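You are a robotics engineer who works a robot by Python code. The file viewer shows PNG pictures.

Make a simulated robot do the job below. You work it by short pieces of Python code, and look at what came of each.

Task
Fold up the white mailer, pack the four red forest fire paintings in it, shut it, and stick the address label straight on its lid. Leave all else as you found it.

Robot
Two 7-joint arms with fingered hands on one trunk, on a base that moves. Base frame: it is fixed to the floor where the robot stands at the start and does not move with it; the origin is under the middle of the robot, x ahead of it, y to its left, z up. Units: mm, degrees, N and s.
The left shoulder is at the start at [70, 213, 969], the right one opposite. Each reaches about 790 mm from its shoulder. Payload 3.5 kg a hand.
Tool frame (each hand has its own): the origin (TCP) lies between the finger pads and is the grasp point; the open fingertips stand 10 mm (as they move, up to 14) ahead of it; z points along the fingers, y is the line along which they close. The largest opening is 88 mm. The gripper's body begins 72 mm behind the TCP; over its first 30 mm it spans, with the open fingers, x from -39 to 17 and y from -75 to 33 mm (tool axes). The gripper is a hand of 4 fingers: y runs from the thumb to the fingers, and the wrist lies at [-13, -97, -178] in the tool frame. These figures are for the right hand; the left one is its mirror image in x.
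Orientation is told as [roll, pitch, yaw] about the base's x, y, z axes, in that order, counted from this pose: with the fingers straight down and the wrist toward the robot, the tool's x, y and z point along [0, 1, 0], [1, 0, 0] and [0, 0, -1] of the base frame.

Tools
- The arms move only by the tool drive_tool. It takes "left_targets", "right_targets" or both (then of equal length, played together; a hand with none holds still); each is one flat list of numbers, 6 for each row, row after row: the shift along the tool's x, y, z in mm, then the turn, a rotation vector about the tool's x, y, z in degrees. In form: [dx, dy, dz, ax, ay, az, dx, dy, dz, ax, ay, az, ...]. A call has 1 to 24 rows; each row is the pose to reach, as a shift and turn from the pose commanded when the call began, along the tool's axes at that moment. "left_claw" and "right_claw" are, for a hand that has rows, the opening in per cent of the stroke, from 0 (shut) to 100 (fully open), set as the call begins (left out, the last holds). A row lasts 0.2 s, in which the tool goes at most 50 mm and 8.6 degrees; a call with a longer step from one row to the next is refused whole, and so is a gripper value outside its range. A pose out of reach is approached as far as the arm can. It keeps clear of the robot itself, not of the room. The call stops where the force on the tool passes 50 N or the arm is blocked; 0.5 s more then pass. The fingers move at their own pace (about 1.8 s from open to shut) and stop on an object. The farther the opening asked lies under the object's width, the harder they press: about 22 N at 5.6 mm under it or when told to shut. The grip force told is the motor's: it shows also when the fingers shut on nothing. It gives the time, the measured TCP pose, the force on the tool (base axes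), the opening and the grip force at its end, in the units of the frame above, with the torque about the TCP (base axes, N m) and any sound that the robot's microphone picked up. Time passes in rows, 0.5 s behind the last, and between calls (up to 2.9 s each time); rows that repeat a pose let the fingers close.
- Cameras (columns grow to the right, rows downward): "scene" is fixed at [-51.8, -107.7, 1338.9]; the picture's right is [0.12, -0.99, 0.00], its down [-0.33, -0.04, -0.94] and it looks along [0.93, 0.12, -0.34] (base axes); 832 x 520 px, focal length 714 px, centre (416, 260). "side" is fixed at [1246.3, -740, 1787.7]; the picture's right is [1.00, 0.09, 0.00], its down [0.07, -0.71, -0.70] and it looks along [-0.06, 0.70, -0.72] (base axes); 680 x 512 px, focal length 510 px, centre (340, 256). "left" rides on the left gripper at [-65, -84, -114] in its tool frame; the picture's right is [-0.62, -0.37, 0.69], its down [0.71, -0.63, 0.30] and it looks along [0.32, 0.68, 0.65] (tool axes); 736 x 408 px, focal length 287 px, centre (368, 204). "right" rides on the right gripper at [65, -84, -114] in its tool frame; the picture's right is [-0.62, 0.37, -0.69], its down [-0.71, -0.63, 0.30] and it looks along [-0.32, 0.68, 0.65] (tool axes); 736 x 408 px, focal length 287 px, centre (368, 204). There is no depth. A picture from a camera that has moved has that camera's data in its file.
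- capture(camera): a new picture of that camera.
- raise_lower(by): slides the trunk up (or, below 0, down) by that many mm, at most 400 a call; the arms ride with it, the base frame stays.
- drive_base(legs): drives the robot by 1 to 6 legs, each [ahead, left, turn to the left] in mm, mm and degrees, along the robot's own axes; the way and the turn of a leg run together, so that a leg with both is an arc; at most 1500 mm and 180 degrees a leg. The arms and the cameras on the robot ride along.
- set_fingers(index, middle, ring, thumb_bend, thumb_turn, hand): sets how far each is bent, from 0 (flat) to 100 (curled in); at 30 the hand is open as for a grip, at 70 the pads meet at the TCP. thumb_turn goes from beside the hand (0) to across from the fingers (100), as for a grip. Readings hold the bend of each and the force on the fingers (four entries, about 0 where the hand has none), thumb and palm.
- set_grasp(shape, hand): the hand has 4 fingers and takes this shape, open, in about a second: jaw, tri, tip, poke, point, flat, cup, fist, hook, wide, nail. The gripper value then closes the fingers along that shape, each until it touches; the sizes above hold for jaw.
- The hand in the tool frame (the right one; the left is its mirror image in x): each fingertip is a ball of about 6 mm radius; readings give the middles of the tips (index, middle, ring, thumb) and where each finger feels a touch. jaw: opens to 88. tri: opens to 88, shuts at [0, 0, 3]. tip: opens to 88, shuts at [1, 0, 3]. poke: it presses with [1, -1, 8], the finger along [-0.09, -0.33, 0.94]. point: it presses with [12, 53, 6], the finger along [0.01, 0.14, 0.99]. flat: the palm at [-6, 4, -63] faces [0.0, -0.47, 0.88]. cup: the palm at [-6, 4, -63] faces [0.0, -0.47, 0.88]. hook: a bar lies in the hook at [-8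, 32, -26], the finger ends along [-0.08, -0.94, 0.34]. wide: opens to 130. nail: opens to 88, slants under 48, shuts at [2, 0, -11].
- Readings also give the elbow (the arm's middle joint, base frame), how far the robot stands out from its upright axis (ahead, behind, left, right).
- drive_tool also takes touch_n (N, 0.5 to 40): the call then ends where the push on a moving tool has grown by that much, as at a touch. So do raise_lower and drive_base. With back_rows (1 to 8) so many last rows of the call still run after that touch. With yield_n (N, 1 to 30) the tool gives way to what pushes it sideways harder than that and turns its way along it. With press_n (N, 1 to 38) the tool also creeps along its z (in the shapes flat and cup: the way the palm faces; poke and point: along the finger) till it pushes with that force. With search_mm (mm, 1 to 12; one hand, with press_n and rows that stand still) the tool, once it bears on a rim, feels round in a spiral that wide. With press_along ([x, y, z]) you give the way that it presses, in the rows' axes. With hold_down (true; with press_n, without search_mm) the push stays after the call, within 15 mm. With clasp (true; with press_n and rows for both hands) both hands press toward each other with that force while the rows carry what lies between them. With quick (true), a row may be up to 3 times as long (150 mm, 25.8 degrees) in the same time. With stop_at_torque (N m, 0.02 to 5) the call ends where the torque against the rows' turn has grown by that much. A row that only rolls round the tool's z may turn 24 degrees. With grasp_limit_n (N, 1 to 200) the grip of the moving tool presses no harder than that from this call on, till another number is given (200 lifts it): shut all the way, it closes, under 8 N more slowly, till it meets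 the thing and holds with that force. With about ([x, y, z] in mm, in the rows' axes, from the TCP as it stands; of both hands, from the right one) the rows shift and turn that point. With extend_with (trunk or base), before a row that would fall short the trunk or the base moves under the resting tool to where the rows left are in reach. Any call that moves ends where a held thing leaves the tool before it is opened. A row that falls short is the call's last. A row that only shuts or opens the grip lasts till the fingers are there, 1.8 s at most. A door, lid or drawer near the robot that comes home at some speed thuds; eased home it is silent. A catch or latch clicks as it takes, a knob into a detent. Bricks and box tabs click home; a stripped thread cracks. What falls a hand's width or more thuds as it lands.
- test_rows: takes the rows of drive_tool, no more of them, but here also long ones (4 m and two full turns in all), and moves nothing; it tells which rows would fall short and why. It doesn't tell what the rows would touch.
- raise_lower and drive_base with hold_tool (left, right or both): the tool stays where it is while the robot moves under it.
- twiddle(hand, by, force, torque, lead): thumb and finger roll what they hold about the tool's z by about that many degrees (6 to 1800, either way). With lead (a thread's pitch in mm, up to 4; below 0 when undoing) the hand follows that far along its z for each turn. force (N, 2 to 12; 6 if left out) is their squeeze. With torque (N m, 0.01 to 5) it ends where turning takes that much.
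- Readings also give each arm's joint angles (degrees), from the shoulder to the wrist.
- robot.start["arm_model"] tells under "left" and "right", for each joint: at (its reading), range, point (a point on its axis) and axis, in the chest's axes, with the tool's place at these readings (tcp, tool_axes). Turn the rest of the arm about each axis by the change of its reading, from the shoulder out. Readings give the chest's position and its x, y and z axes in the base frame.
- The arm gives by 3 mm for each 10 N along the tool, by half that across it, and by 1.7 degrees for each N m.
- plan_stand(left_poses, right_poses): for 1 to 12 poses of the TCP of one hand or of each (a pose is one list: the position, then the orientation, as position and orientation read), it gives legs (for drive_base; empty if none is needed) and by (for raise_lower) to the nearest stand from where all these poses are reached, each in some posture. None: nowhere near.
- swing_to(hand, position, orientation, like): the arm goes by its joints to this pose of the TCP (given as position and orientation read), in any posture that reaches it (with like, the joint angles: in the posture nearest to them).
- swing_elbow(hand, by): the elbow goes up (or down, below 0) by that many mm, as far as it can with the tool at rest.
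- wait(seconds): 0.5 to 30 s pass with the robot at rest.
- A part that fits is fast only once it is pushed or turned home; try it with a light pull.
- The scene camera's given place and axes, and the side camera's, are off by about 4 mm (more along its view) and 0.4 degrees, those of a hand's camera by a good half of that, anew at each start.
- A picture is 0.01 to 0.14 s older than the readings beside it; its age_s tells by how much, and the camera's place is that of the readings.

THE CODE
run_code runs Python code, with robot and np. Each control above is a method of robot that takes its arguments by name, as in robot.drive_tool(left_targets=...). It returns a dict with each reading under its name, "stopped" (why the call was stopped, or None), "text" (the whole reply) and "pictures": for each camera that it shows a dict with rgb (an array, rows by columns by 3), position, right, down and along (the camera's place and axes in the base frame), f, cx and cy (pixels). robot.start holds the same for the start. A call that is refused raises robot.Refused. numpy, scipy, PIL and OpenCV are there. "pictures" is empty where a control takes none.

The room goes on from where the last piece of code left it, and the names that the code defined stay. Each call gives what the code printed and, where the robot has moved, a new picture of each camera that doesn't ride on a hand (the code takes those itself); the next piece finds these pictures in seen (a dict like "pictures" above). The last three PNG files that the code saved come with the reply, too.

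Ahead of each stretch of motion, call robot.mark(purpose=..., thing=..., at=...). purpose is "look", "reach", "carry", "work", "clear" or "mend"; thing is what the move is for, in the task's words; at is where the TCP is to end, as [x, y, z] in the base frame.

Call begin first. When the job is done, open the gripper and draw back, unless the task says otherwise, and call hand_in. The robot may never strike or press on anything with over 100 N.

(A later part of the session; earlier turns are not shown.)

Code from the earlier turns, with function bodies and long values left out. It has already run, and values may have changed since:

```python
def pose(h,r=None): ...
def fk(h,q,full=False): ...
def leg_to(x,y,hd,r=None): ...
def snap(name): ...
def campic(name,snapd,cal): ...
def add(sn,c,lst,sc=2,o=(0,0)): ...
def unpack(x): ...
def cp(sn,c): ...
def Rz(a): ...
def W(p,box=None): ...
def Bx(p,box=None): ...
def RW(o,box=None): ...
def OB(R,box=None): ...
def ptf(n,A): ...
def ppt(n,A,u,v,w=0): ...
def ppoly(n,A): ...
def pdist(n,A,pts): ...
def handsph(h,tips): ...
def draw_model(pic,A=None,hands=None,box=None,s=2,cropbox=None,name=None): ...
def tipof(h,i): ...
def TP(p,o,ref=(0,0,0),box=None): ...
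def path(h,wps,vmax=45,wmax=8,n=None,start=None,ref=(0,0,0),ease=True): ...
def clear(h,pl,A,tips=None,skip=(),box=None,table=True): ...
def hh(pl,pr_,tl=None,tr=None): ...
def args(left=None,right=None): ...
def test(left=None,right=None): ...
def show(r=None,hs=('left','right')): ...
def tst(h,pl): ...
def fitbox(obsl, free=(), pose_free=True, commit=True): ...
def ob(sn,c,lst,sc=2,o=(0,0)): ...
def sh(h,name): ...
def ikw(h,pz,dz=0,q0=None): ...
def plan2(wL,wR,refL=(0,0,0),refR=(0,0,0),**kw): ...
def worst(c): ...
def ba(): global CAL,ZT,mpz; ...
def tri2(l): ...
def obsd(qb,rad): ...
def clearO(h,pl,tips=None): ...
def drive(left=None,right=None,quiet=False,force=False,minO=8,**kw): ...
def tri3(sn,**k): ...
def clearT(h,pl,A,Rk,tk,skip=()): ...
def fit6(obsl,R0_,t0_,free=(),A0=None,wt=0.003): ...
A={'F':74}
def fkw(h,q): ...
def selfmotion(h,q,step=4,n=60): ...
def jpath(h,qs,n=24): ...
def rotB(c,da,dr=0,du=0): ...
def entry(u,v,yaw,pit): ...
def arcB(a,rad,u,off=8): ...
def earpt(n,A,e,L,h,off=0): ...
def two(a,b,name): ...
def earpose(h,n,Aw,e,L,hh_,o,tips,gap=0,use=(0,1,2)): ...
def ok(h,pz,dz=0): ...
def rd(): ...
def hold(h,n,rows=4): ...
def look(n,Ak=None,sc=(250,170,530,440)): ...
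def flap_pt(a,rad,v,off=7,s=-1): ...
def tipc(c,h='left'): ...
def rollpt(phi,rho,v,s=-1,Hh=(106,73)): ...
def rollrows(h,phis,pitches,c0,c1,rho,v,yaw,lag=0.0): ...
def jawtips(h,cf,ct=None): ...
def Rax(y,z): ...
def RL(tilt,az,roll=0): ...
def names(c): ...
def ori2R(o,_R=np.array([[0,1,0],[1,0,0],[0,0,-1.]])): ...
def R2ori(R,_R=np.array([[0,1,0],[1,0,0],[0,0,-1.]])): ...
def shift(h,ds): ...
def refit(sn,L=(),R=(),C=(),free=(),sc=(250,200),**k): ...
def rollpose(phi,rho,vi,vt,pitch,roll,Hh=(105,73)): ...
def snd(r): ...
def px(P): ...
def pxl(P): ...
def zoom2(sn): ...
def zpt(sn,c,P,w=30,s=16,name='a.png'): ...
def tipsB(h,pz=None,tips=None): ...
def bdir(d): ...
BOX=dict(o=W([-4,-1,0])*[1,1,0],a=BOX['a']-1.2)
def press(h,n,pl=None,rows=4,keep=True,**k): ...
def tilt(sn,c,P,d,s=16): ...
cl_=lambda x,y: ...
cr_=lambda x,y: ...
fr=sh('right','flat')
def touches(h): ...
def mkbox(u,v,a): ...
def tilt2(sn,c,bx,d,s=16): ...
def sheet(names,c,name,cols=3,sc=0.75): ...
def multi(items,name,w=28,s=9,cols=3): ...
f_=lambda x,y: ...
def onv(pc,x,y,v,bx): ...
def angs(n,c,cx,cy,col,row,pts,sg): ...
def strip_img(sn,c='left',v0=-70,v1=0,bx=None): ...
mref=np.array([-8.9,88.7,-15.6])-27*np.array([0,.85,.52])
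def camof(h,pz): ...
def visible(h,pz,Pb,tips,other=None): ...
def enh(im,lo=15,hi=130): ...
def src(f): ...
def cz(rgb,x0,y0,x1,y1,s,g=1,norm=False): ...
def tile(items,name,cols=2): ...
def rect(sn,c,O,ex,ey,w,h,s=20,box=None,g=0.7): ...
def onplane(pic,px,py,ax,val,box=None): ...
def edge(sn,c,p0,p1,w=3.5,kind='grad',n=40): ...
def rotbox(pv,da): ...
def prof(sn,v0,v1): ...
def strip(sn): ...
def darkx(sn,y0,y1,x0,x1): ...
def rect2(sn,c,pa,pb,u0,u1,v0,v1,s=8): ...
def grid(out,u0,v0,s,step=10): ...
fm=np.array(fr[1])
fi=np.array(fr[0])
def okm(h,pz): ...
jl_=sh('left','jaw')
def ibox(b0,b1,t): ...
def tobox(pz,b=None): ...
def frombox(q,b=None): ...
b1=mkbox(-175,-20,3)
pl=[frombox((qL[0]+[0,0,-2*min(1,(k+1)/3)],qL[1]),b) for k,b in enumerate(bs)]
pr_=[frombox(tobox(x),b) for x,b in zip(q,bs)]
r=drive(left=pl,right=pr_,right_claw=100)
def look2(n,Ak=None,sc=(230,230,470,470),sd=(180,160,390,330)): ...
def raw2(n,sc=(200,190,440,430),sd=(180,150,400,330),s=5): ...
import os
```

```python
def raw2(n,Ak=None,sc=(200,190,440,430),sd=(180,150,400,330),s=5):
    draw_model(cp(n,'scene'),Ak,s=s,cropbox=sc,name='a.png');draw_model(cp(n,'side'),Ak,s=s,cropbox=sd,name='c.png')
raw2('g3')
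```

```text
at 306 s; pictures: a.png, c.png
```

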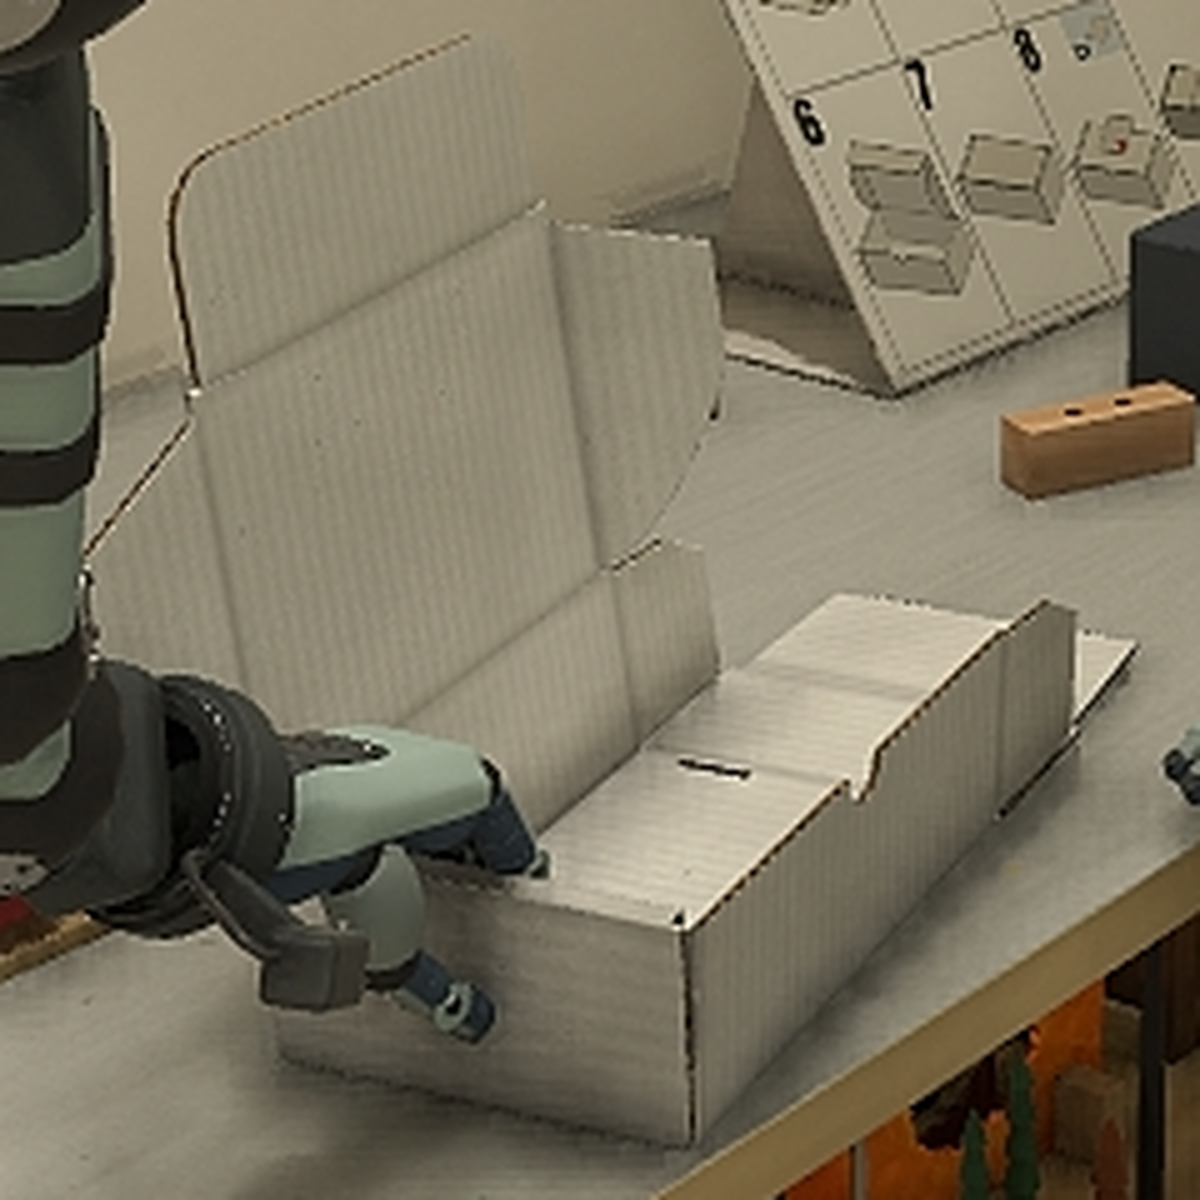

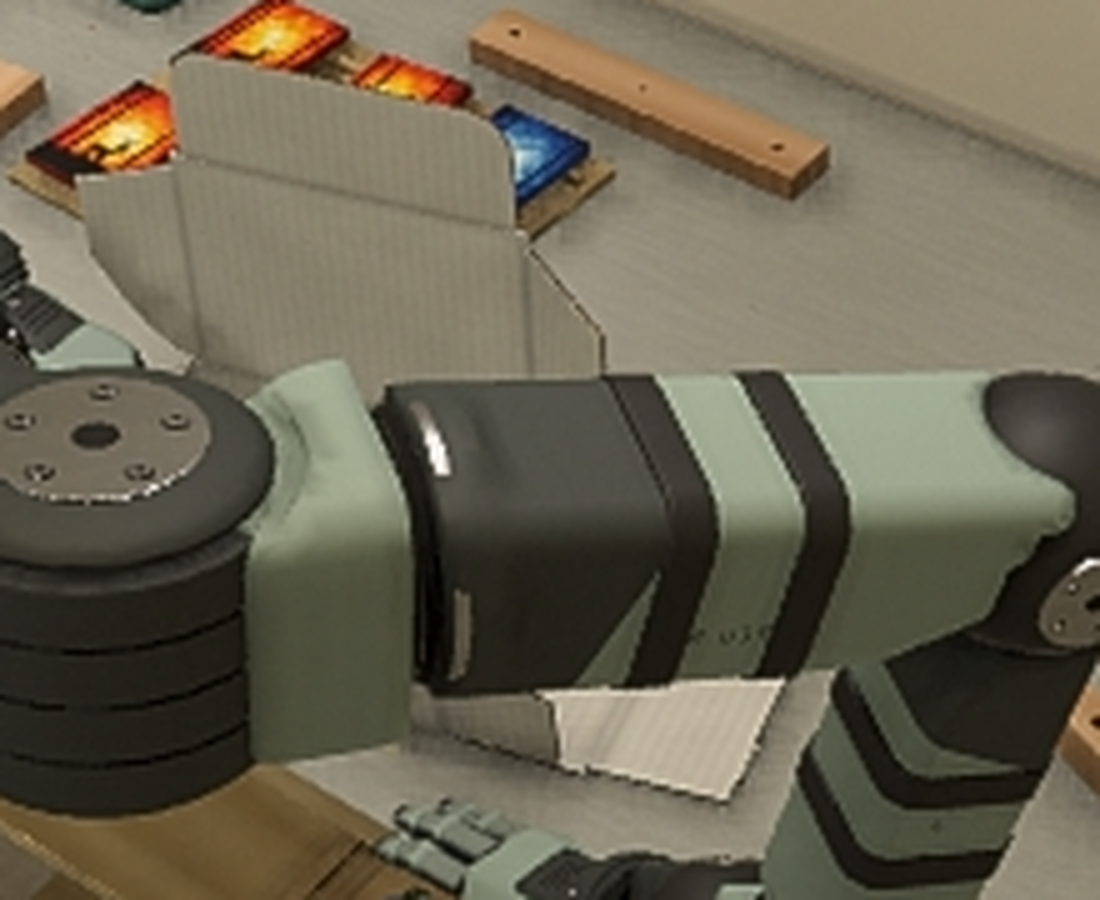

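```python
o=ob('g3','scene',[('ol',-109,68,280,1056),('ol',-109,-68,692,1147),('ir',252.3,61,838,595),('ir',252.3,-61,1139,642),('lid',-97,266,192,396),('lid',97,266,546,203),('wr',158,238,711,240),('F',-105,-137,690,930),('eFr',168,-118,1076,609),('B',105,136,612,570)],5,(200,190))
o+=ob('g3','side',[('ir',252.3,-61,726,800),('lid',-97,266,172,152),('lid',97,266,528,233),('wr',158,238,603,335),('wl',-158,238,76,177)],5,(180,150))
fitbox(o,free=('F','B','wl','wr','lid'))
raw2('g3',A);show()
print(tipsB('left'))
```

```text
box in BOX0 [-175.2   -5.7    0. ] 10.38 {'F': np.float64(87.0), 'B': np.float64(84.6), 'wl': np.float64(2.6), 'wr': np.float64(29.3), 'lid': np.float64(-1.3)} res [-0.1 -0.5 -0.1  0.4 -0.2  1.9 -0.6  2.5 -0.1  0.3 -0.4  1.6 -0.   1.7  0.8 -1.7 -1.5  1.6  0.2  0.8 -0.   1.   1.3  0.5  0.4  1.1  0.6  1.6  0.5
  0.4]
t 305.6 stopped None {}
left tcp [-112.3    0.6   33.8] ori [ -3.2 -18.1 -97. ] F [ 0.5 -0.4  1.8] w 12.7 ff [12.3, 4.8, 1.0, 0.1, 17.3, 0.0] 
   idx [-95.9  -5.3  36.6] th [-112.5   -0.5   33.4] q [  84   41   32   85  -17  -35 -117]
right tcp [ 191.3 -178.7  -14.3] ori [  0.4 -12.9  64.7] F [-0.1  0.7 -1. ] w 80.5 ff [0.0, 0.0, 0.0, 0.0, 0.0, 0.1] 
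   idx [ 119.6 -155.6   24.1] th [ 143.2 -193.    35.9] q [  79   40    7  108  -44    0 -125]
{'left_touch': [[-4.5, 14.5, 1.8], [8.6, 12.5, 0.5], [22.5, 11.4, -1.9], [0.3, 2.9, 2.3]], "left joints allow a turn about the tool's z of": [120.0, -340.0], "right joints allow a turn about the tool's z of": [90.0, -110.0], 'stops so far': 1}
[[ -95.9   -5.3   36.6]
 [ -95.3    7.5   36.3]
 [ -94.7   20.7   38.8]
 [-112.5   -0.5   33.4]]
at 306 s; pictures: a.png, c.png
```

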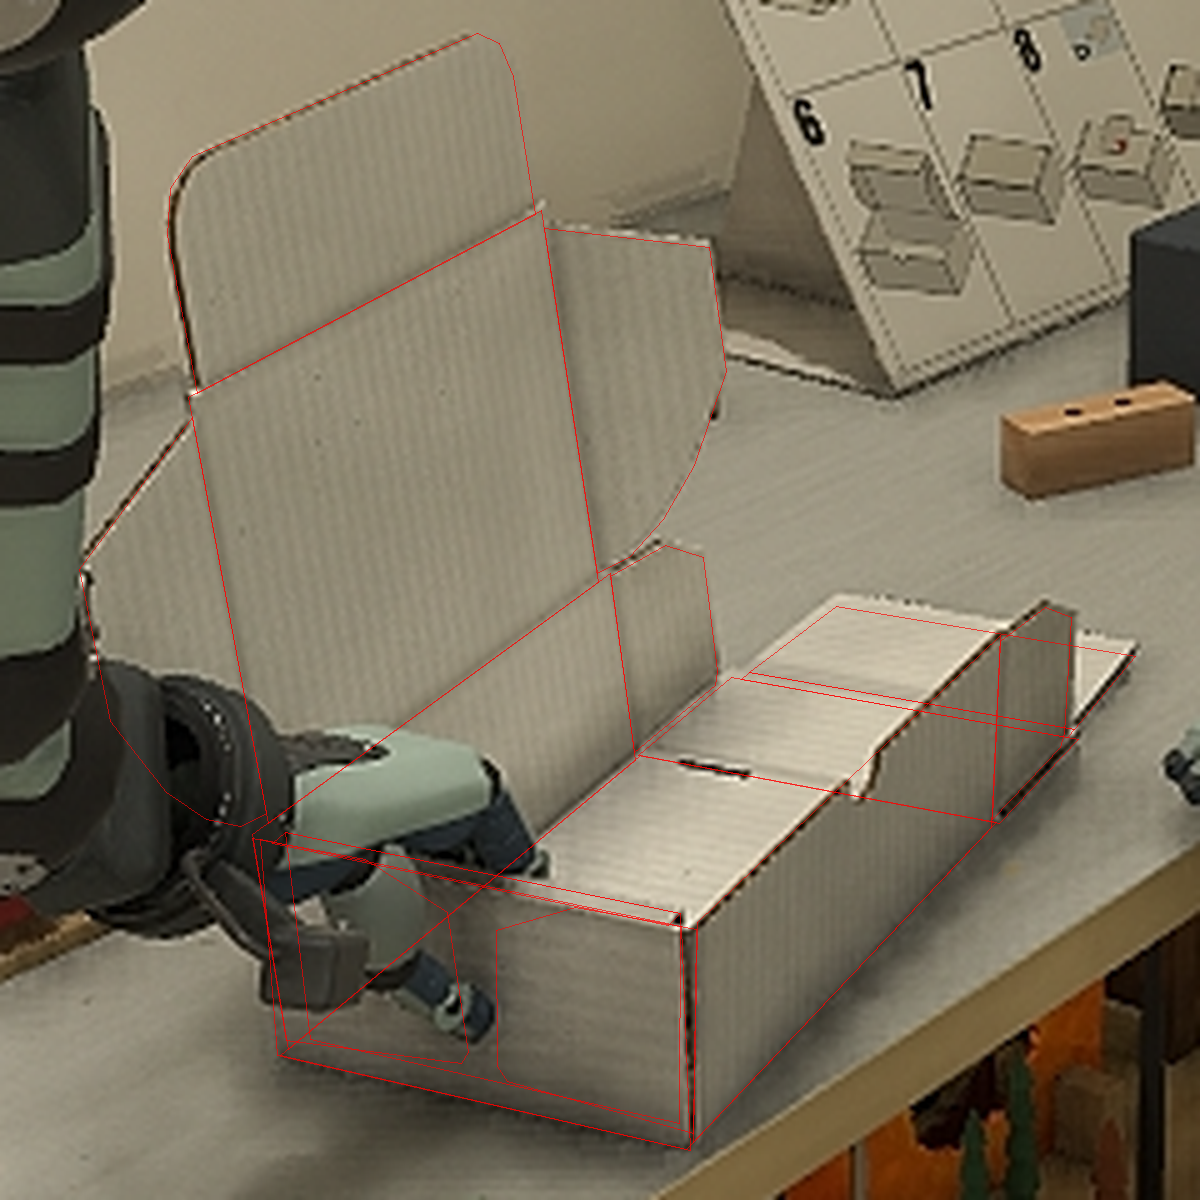

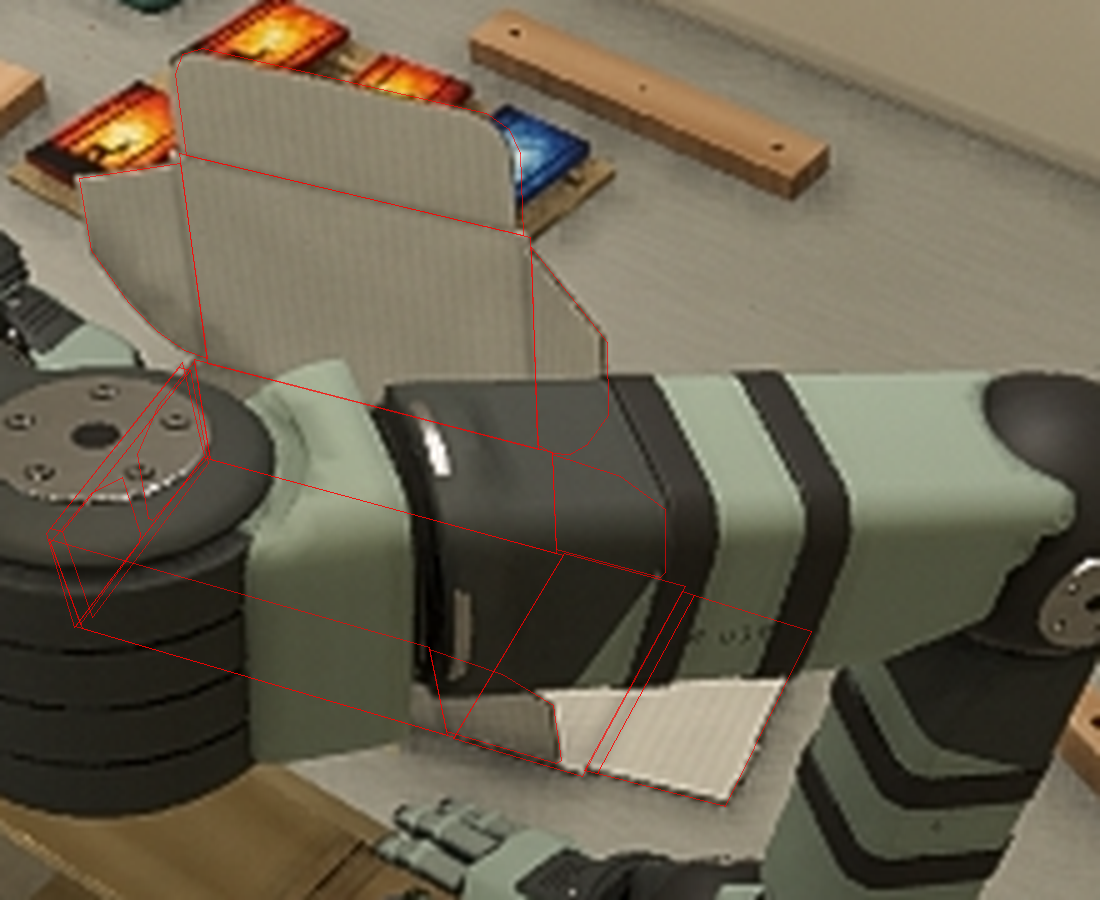

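```python
Aw=dict(A,F=88,B=87)
def chk():
    T={'eF0':('right',earpose('right','eFr',Aw,0,44,26,(0,-13,70),fr)[0]),'eF124':('right',earpose('right','eFr',Aw,124,47,26,(0,-8,97),fr)[0]),
     'eB0':('right',earpose('right','eBr',Aw,0,46,27,(0,-8,94),fr,gap=10)[0]),'eB0b':('right',earpose('right','eBr',Aw,0,50,27,(0,-8,88),fr,gap=10)[0]),'eB124':('right',earpose('right','eBr',Aw,124,42,27,(0,-8,82),fr)[0]),
     'under':('right',TP((230,-10,12),(0,-17,62),fm)),'f90':('right',TP((116,0,110),(0,-17,88),fm)),'press':('right',TP((102,-38,78),(0,-16,90),mref)),
     'hook':('left',TP((148,0,42),(-15,-18,-101),jl_[1])),'push':('left',TP((93,25,35),(0,-30,-90),jl_[1]))}
    for k,(h,pz) in T.items(): print('  ',k,okm(h,pz),clearO(h,[pz],tips=fr if h=='right' else jl_)[0],clear(h,[pz],Aw,tips=fr if h=='right' else jl_))
chk()
```

```text
eF0 ([83, 35, 4, 98, -45, -8, -115], 0, 39) (136, 'ring0', 'disp') [(0, 'ringT', 'eFr')]
   eF124 ([84, 15, 11, 68, -36, -35, -103], 0, 38) (124, 'ring0', 'block') [(8, 'thT', 'eFr')]
   eB0 ([61, 8, 46, 5, 1, -76, -126], 15, 3) (63, 'cam', 'block') [(10, 'idxT', 'eBr')]
   eB0b ([63, 12, 48, 14, 0, -70, -123], 3, 12) (65, 'cam', 'block') [(9, 'idx', 'eBr')]
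   eB124 ([86, 20, 15, 76, -31, -24, -100], 0, 43) (126, 'ring0', 'block') [(20, 'midT', 'base')]
   under ([71, 44, 22, 70, -45, -27, -102], 0, 39) (32, 'ring0', 'disp') [(4, 'midT', 'ir')]
   f90 ([93, 28, 14, 79, -39, -38, -102], 0, 45) (133, 'ring0', 'block') [(21, 'ring', 'wr')]
   press ([89, 23, 11, 84, -39, -29, -107], 0, 45) (140, 'ring0', 'block') [(6, 'idxT', 'F')]
   hook ([75, 7, 39, 56, -19, -43, -88], 0, 30) (114, 'ring0', 'rack') [(-39, 'ring0', 'lid')]
   push ([70, 20, 34, 69, -40, -20, -99], 0, 43) (105, 'ring0', 'rack') [(-14, 'cam', 'tl')]
at 306 s; pictures: none, as the robot has not moved
```

```python
Ab=dict(Aw,eFr=66)
for yw in(65,72,78):
  for L,g in((52,14),(50,8),(50,4)):
    pz,Ak=earpose('right','eBr',Ab,0,L,26,(0,-8,yw),fr,gap=g)
    print(yw,L,g,Bx(pz[0]+pz[1]@fi).round(),okm('right',pz),clear('right',[pz],Ak,tips=fr),tst('right',[pz])[:60])
arcB_=[earpose('right','eBr',Ab,e,L,26,(0,-8,yw),fr,gap=g) for e,L,yw,g in((0,50,74,5),(25,45,78,0),(50,42,82,0),(75,40,86,0),(100,40,87,0),(124,40,87,0))]
for pz,Ak in arcB_: print(Bx(pz[0]+pz[1]@fi).round(),Bx(pz[0]+pz[1]@fr[3]).round(),clear('right',[pz],Ak,tips=fr,skip=('idxT','midT','ringT')),okm('right',pz))
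```

```text
65 52 14 [157.  89.  26.] ([78, 26, 25, 59, -28, -27, -90], 0, 49) [(8, 'idx', 'eBr')] every row is in reach
65 50 8 [155.  83.  26.] ([79, 26, 23, 61, -29, -26, -90], 0, 49) [(1, 'idx', 'eBr')] every row is in reach
65 50 4 [155.  79.  26.] ([80, 26, 22, 62, -29, -25, -90], 0, 49) [(-2, 'idx', 'eBr')] every row is in reach
72 52 14 [157.  89.  26.] ([74, 23, 25, 47, -31, -38, -89], 0, 45) [(10, 'idx', 'eBr')] every row is in reach
72 50 8 [155.  83.  26.] ([76, 23, 24, 50, -32, -36, -89], 0, 46) [(4, 'idx', 'eBr')] every row is in reach
72 50 4 [155.  79.  26.] ([76, 24, 23, 52, -32, -35, -90], 0, 47) [(0, 'idx', 'eBr')] every row is in reach
78 52 14 [157.  89.  26.] ([69, 20, 32, 34, -29, -50, -93], 0, 32) [(12, 'idx', 'eBr')] every row is in reach
78 50 8 [155.  83.  26.] ([71, 21, 28, 38, -32, -47, -91], 0, 36) [(5, 'idx', 'eBr')] every row is in reach
78 50 4 [155.  79.  26.] ([72, 21, 27, 40, -33, -46, -91], 0, 38) [(1, 'idx', 'eBr')] every row is in reach
[155.  80.  26.] [183.  46.  40.] [(1, 'idx', 'eBr')] ([75, 23, 24, 48, -32, -39, -90], 0, 46)
[149.  56.  28.] [179.  23.  41.] [(2, 'idx', 'eBr')] ([77, 23, 20, 53, -34, -37, -92], 0, 46)
[139.  39.  29.] [171.   9.  43.] [(6, 'idx', 'eBr')] ([79, 22, 18, 56, -36, -37, -94], 0, 45)
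[128.  19.  32.] [162.  -8.  45.] [(9, 'mid', 'eBr')] ([81, 21, 16, 60, -35, -37, -97], 0, 44)
[112.   5.  33.] [147. -22.  46.] [(9, 'idx', 'eFr')] ([83, 20, 14, 66, -34, -33, -99], 0, 43)
[91. -2. 31.] [126. -29.  45.] [(-4, 'thT', 'eFr')] ([84, 18, 15, 70, -33, -30, -100], 0, 41)
at 306 s; pictures: scene, side
```

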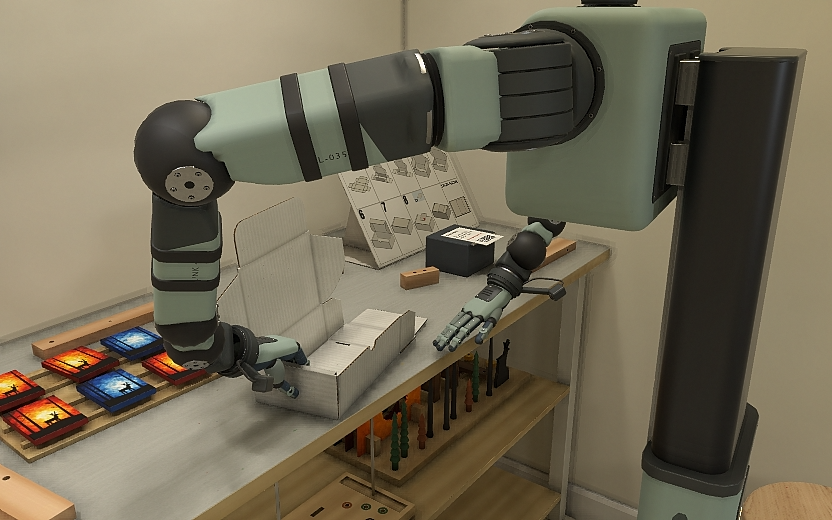

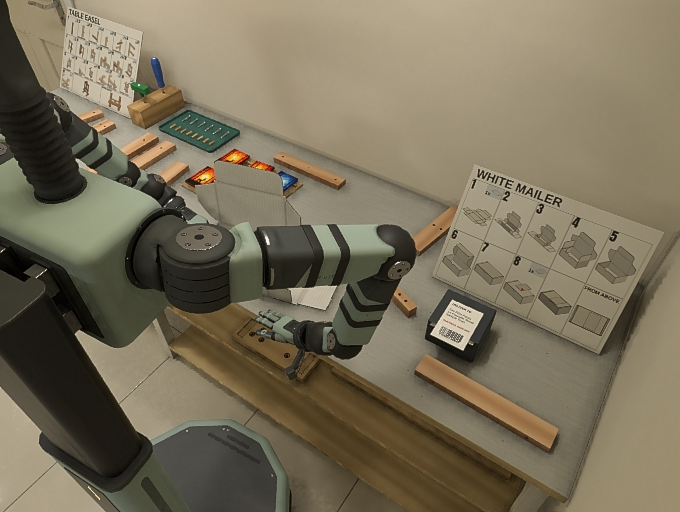

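```python
robot.mark(purpose='work',thing='hold the white mailer down by its left wall',at=pose('left')[0].tolist())
press('left',12,rows=3);show(hs=('left',));print(tipsB('left'))
arcF=[earpose('right','eFr',Aw,e,L,26,(0,p_,yw),fr,gap=g) for e,L,yw,p_,g in((0,44,68,-13,10),(0,44,70,-13,0),(25,42,75,-12,0),(50,40,81,-11,0),(75,39,87,-10,0),(100,42,93,-9,0),(126,47,97,-8,0))]
p2=path('right',[a[0] for a in arcF],ref=fm,vmax=17);print(len(p2),tst('right',p2))
for pz,Ak in arcF: print(Bx(pz[0]+pz[1]@fm).round(),clear('right',[pz],Ak,tips=fr,skip=('idxT','midT','ringT')))
look2=None
def look2(n,Ak=None,**k):
    snap(n);Ak=Ak or A;raw2(n,Ak,**k)
    two(draw_model(cp(n,'left'),Ak,s=2),draw_model(cp(n,'right'),Ak,s=2),'b.png')
snap('g4');raw2('g4',A)
```

```text
t 306.4 stopped None {}
left tcp [-111.3   -1.1   33.4] ori [ -3.  -18.4 -97.1] F [-1.5  0.3 12.2] w 12.2 ff [14.8, 4.7, 1.1, 0.0, 22.1, 0.0] 
   idx [-94.4  -7.5  35.7] th [-111.4   -2.3   33. ] q [  83   41   32   84  -18  -36 -117]
{'left_mean force': [-0.29, 0.66, 8.43], 'left_still pressing with': 12, 'left_touch': [[-4.8, 14.3, 2.2], [7.4, 11.6, 1.0], [22.4, 10.9, -2.0], [-0.7, 3.2, 1.9]], 'right_mean force': [-0.01, -0.07, 0.16], "left joints allow a turn about the tool's z of": [120.0, -340.0], 'stops so far': 1}
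[[ -94.4   -7.5   35.7]
 [ -94.3    5.8   36. ]
 [ -95.1   20.    37.1]
 [-111.4   -2.3   33. ]]
13 every row is in reach
[ 135. -100.   24.] [(13, 'ring', 'eFr')]
[136. -90.  24.] [(3, 'ring', 'eFr')]
[135. -73.  25.] [(6, 'ring', 'eFr')]
[130. -55.  26.] [(8, 'ring', 'eFr')]
[120. -38.  27.] [(10, 'mid', 'eFr')]
[104. -24.  28.] [(10, 'mid', 'eFr')]
[ 77. -16.  26.] [(8, 'idx', 'eFr')]
at 306 s; pictures: scene, side, a.png, c.png
```

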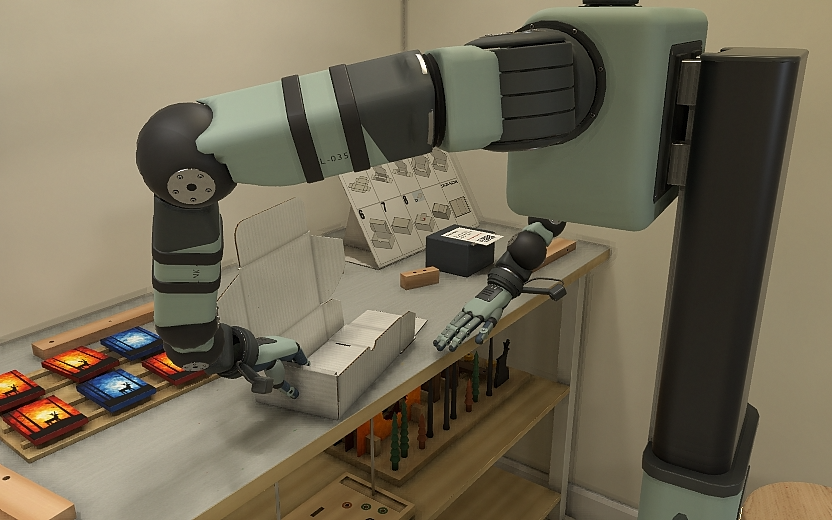

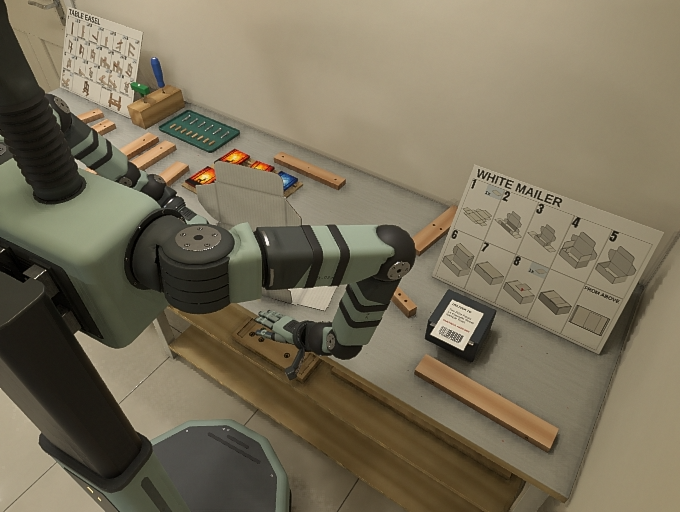

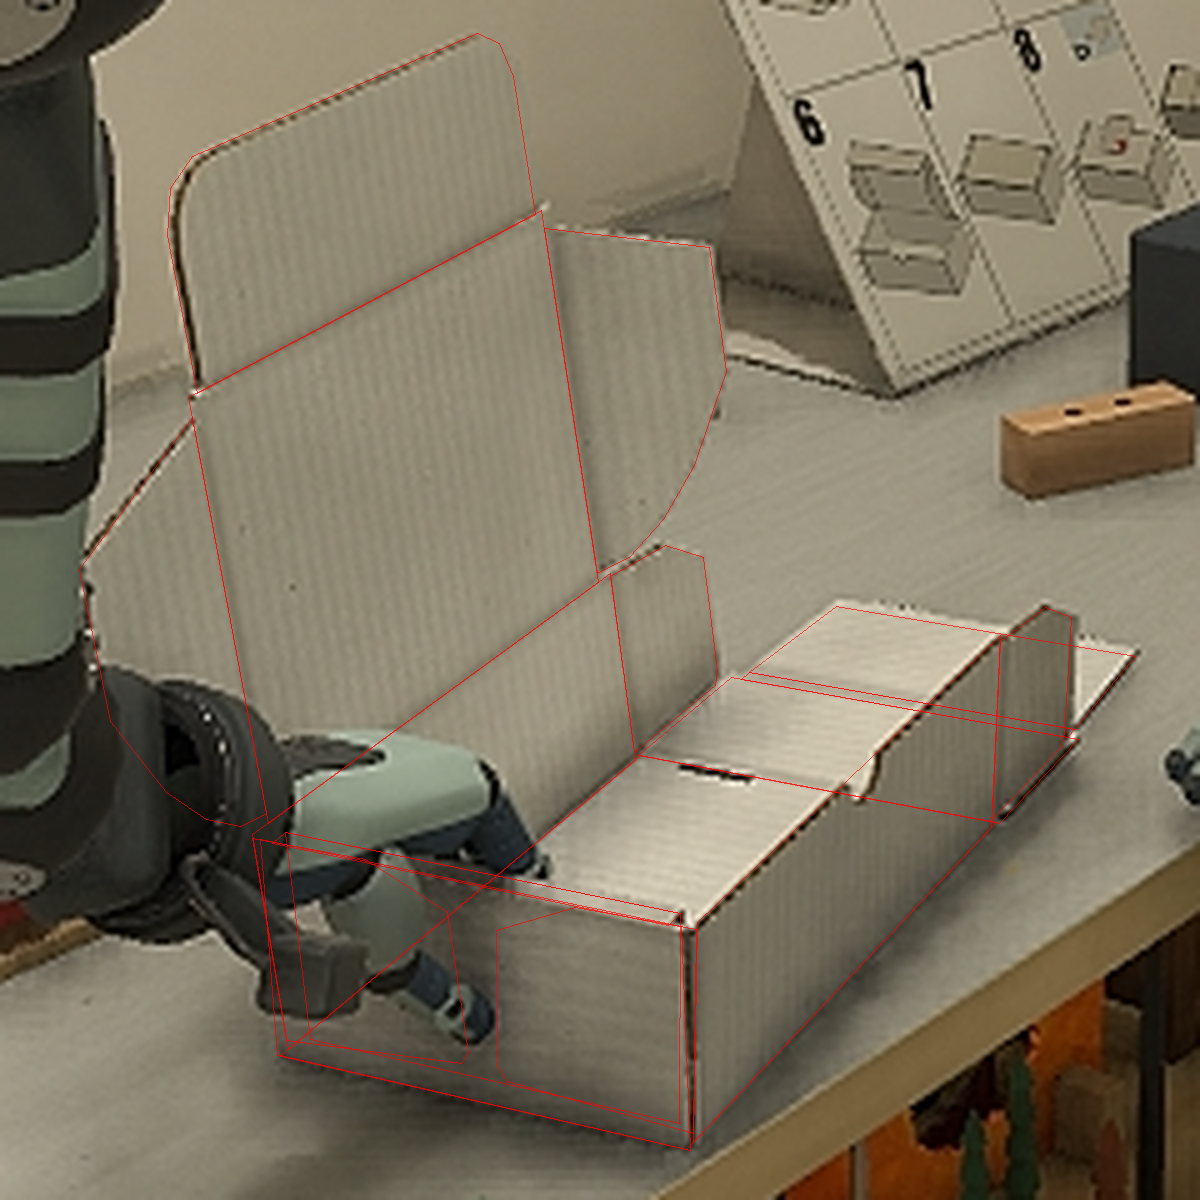

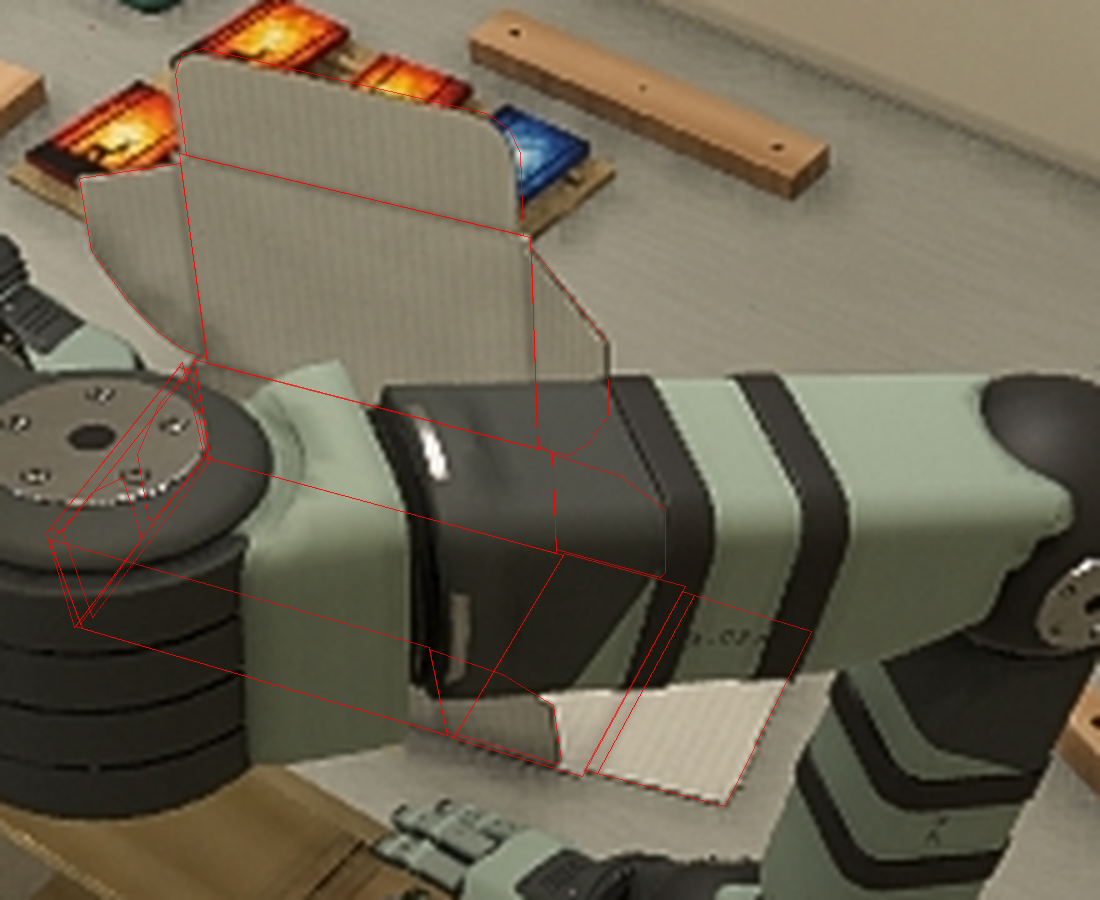

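```python
robot.mark(purpose='work',thing='fold the front right ear in',at=p2[-1][0].tolist())
r=drive(right=p2);show(hs=('left',))
look2('g5',arcF[-1][1])
```

```text
t 310.2 stopped None {}
right tcp [163.2 -12.3  -0.9] ori [-0.2 -8.2 97. ] F [ 0.2  1.3 -0.2] w 0.0 ff [0.9, 0.0, 0.1, 0.1, 0.0, 0.0] 
   idx [ 87.5 -32.8  30.1] th [126.3 -51.   45.7] q [  84   17   15   69  -32  -36 -107]
{'left_still pressing with': 12, 'left_touch': [[-5.4, 14.2, 1.8], [7.8, 12.6, -0.2], [22.3, 10.2, -1.8], [0.1, 2.6, 2.4]], 'right_touch': [[12.9, 87.4, -20.4], None, None, None], "right joints allow a turn about the tool's z of": [230.0, -110.0], 'stops so far': 1}
t 310.2 stopped None {}
left tcp [-111.5   -0.8   33.2] ori [ -3.  -18.5 -97. ] F [-1.4  0.7 10.9] w 12.8 ff [14.2, 4.5, 1.3, 0.0, 20.6, 0.0] 
   idx [-94.6  -7.1  35.6] th [-111.6   -1.9   32.8] q [  83   41   32   84  -18  -36 -117]
{'left_still pressing with': 12, 'left_touch': [[-5.4, 14.2, 1.8], [7.8, 12.6, -0.2], [22.3, 10.2, -1.8], [0.1, 2.6, 2.4]], 'right_touch': [[12.9, 87.4, -20.4], None, None, None], "right joints allow a turn about the tool's z of": [230.0, -110.0], 'stops so far': 1}
at 310 s; pictures: scene, side, a.png, c.png, b.png
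```

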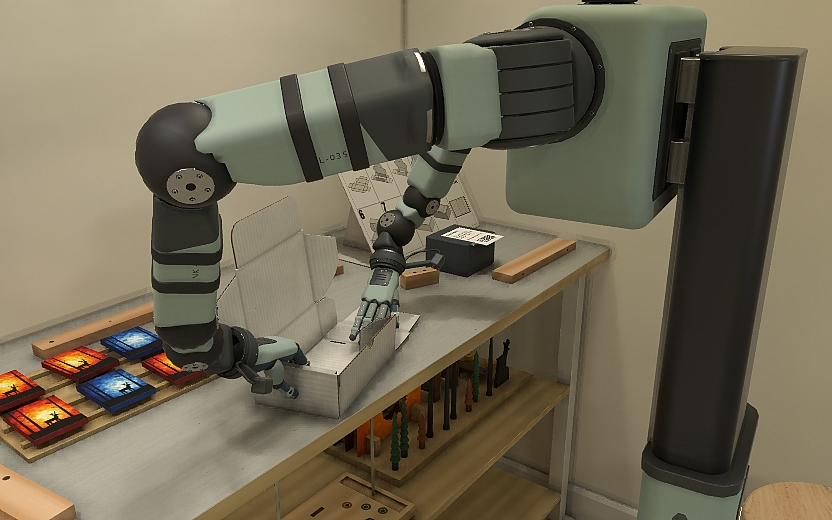

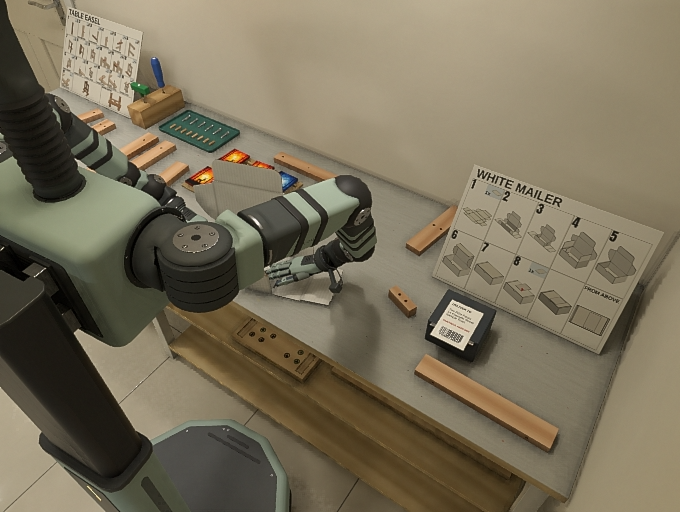

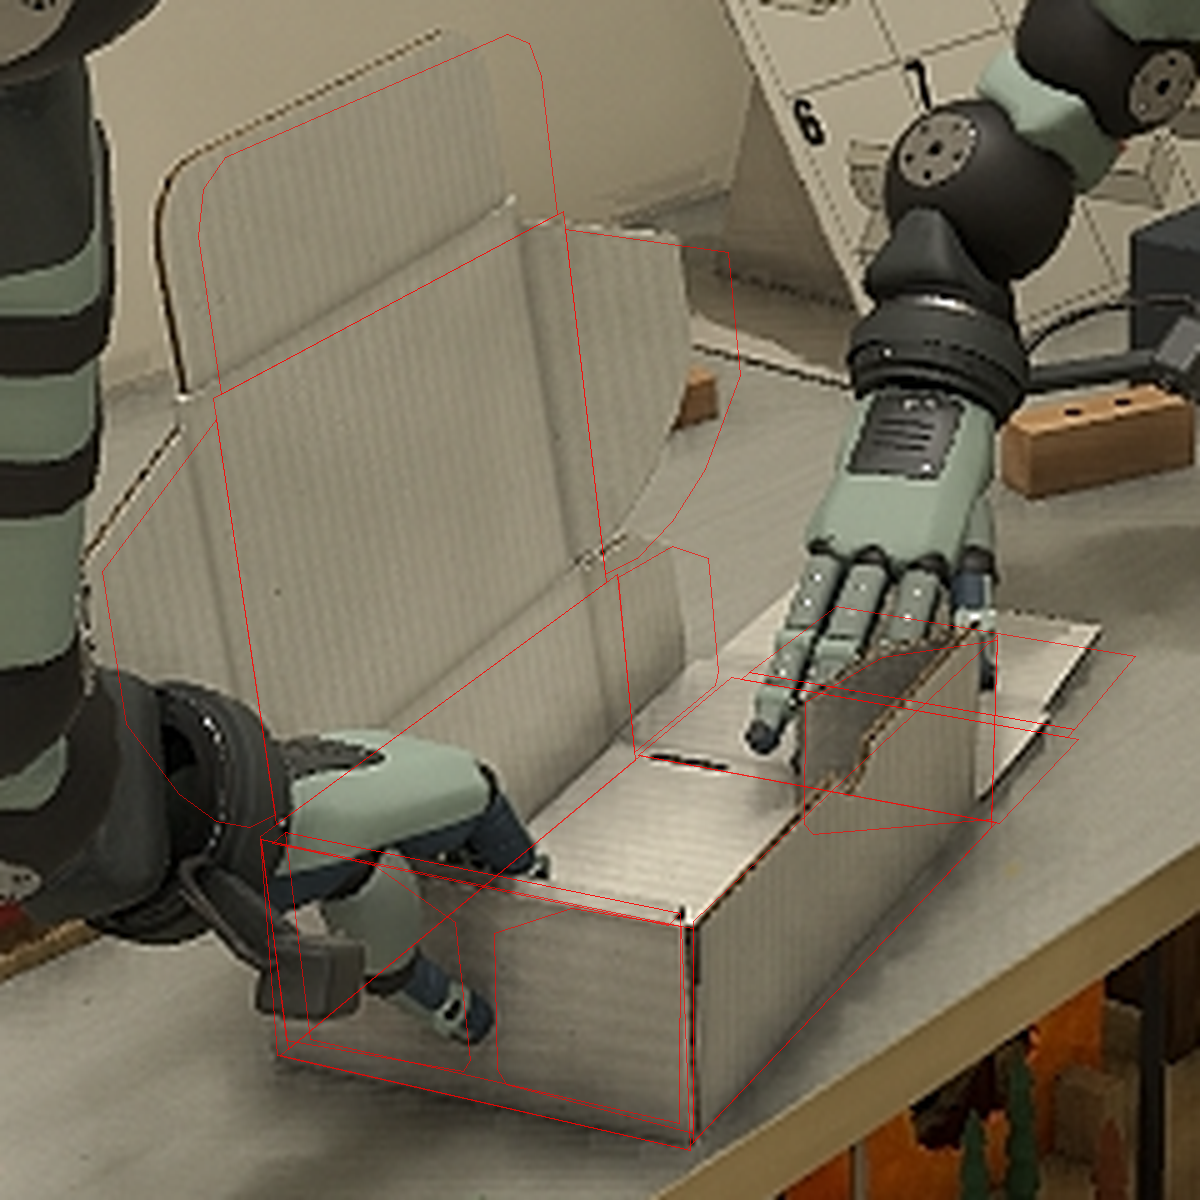

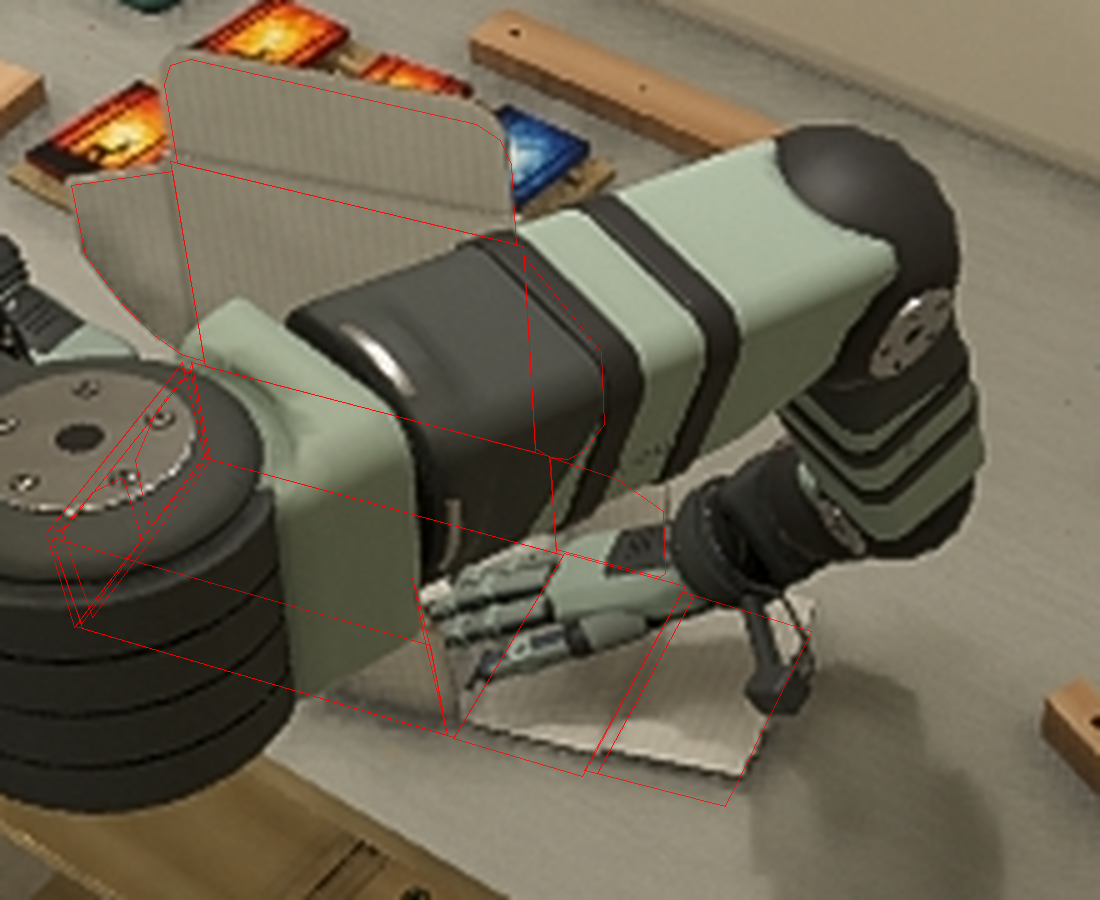

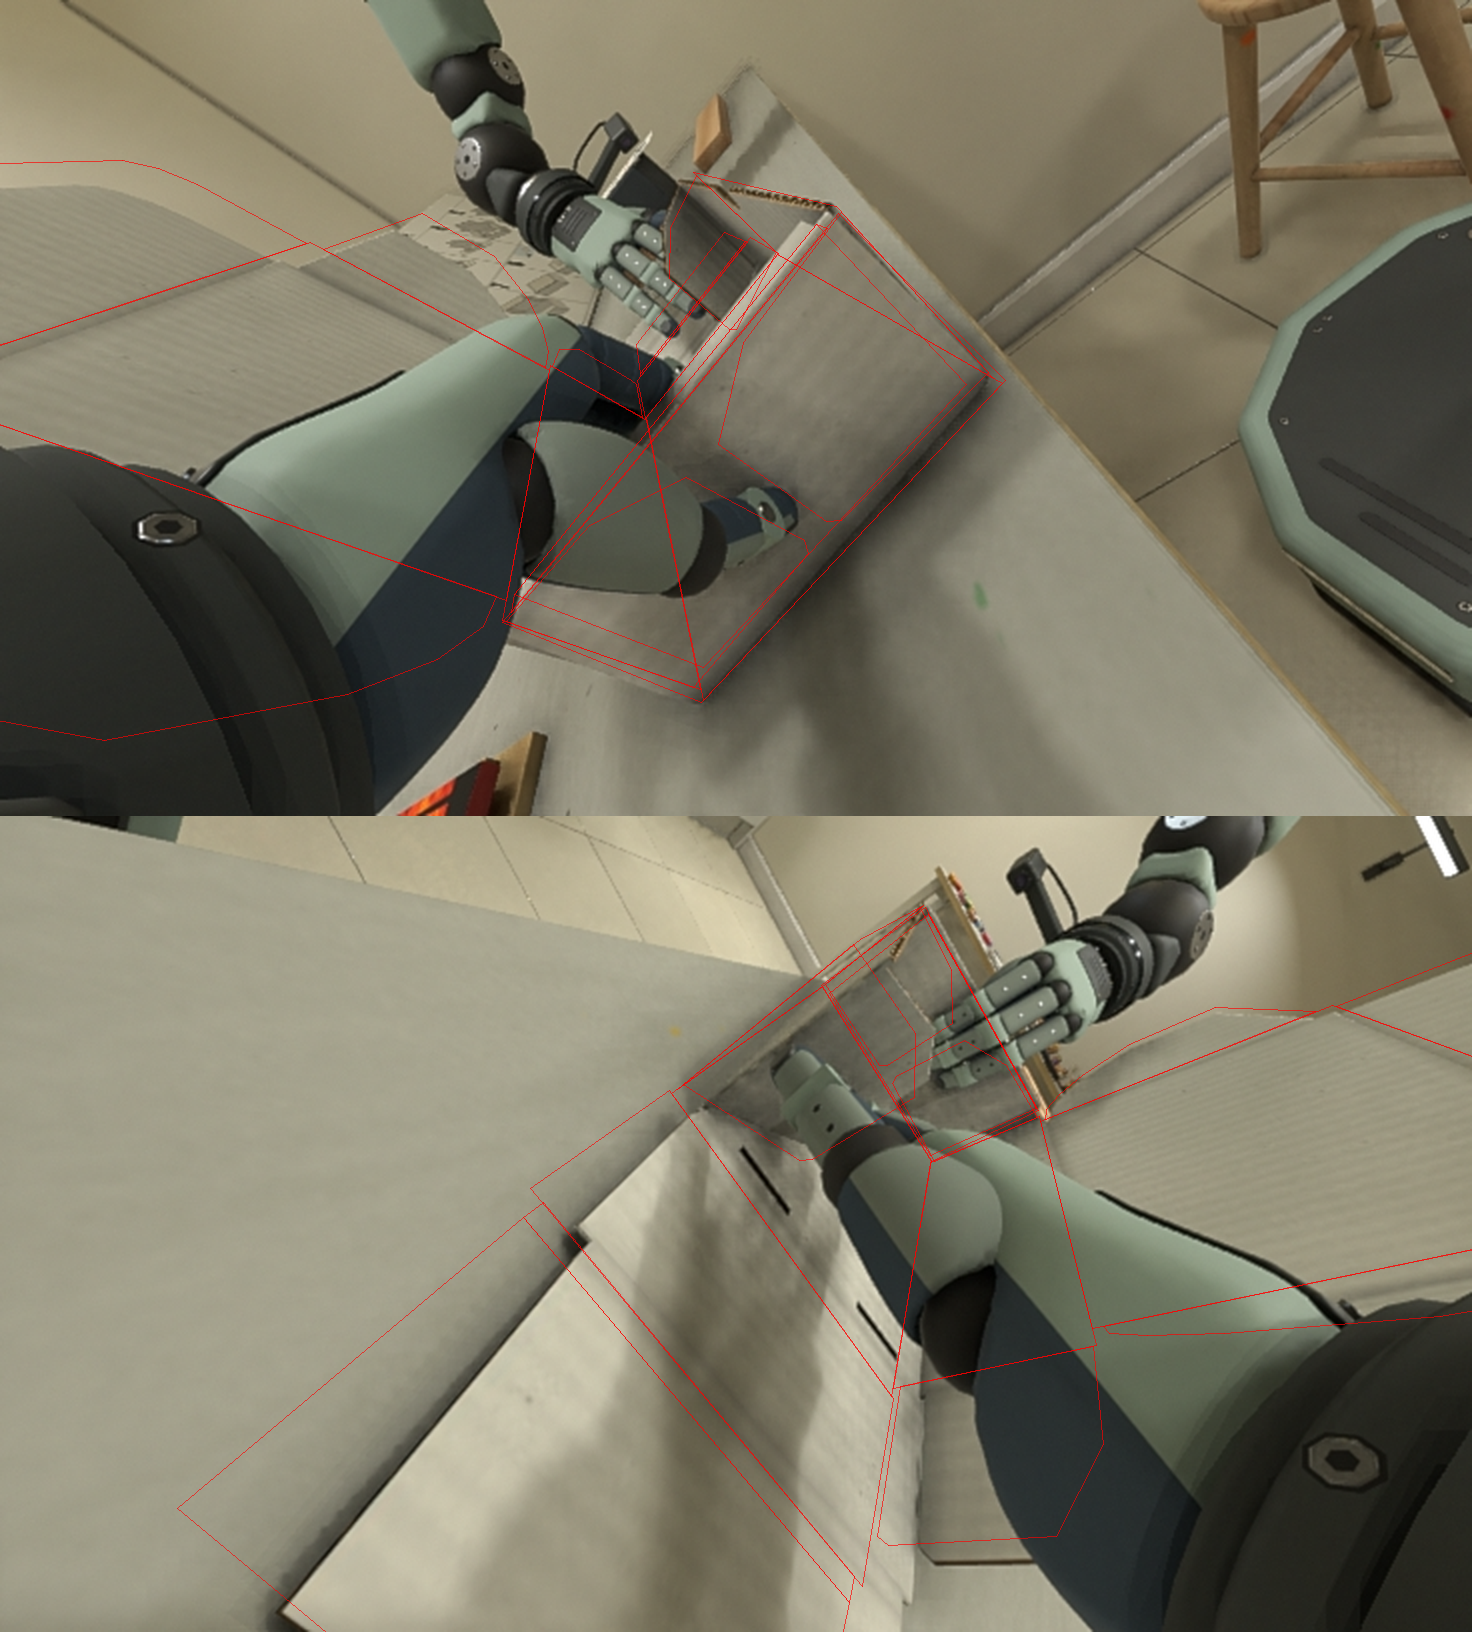

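```python
A['eFr']=125
o=ob('g5','scene',[('ol',-109,68,275,1052),('ol',-109,-68,696,1148),('ir',252.3,-61,1102,627),('lid',-97,266,180,398),('lid',97,266,514,198),('wr',158,238,678,232),('F',-105,-137,694,928),('F',105,-137,975,628),('B',105,136,583,562),('eFr',168,-118,800,700)],5,(200,190))
o+=ob('g5','side',[('ir',252.3,-61,742,775)],5,(180,150))
o+=ob('g5','right',[('ir',252.3,-61,279,795),('or',178.7,-68,578,413),('or',109,-68,700,293),('F',105,-137,892,142),('eFr',168,-118,932,245)],2)
fitbox(o,free=('F','B','wr','lid','eFr'))
look2('g5')
```

```text
box in BOX0 [-177.4    1.1    0. ] 12.59 {'F': np.float64(82.5), 'B': np.float64(86.0), 'wr': np.float64(28.3), 'lid': np.float64(-2.5), 'eFr': np.float64(138.3)} res [ -2.1   1.1  -2.1  -0.9  -1.5   3.8  -0.1   0.6   0.1   2.6  -0.2   2.9   2.3  -1.3   1.9   0.7   0.1   2.3   1.4   1.7  -0.3   1.    0.2  -0.7
  -3.3   5.1  -4.3   5.8 -11.6   1.   -7.3   4.6]
at 310 s; pictures: a.png, c.png, b.png
```

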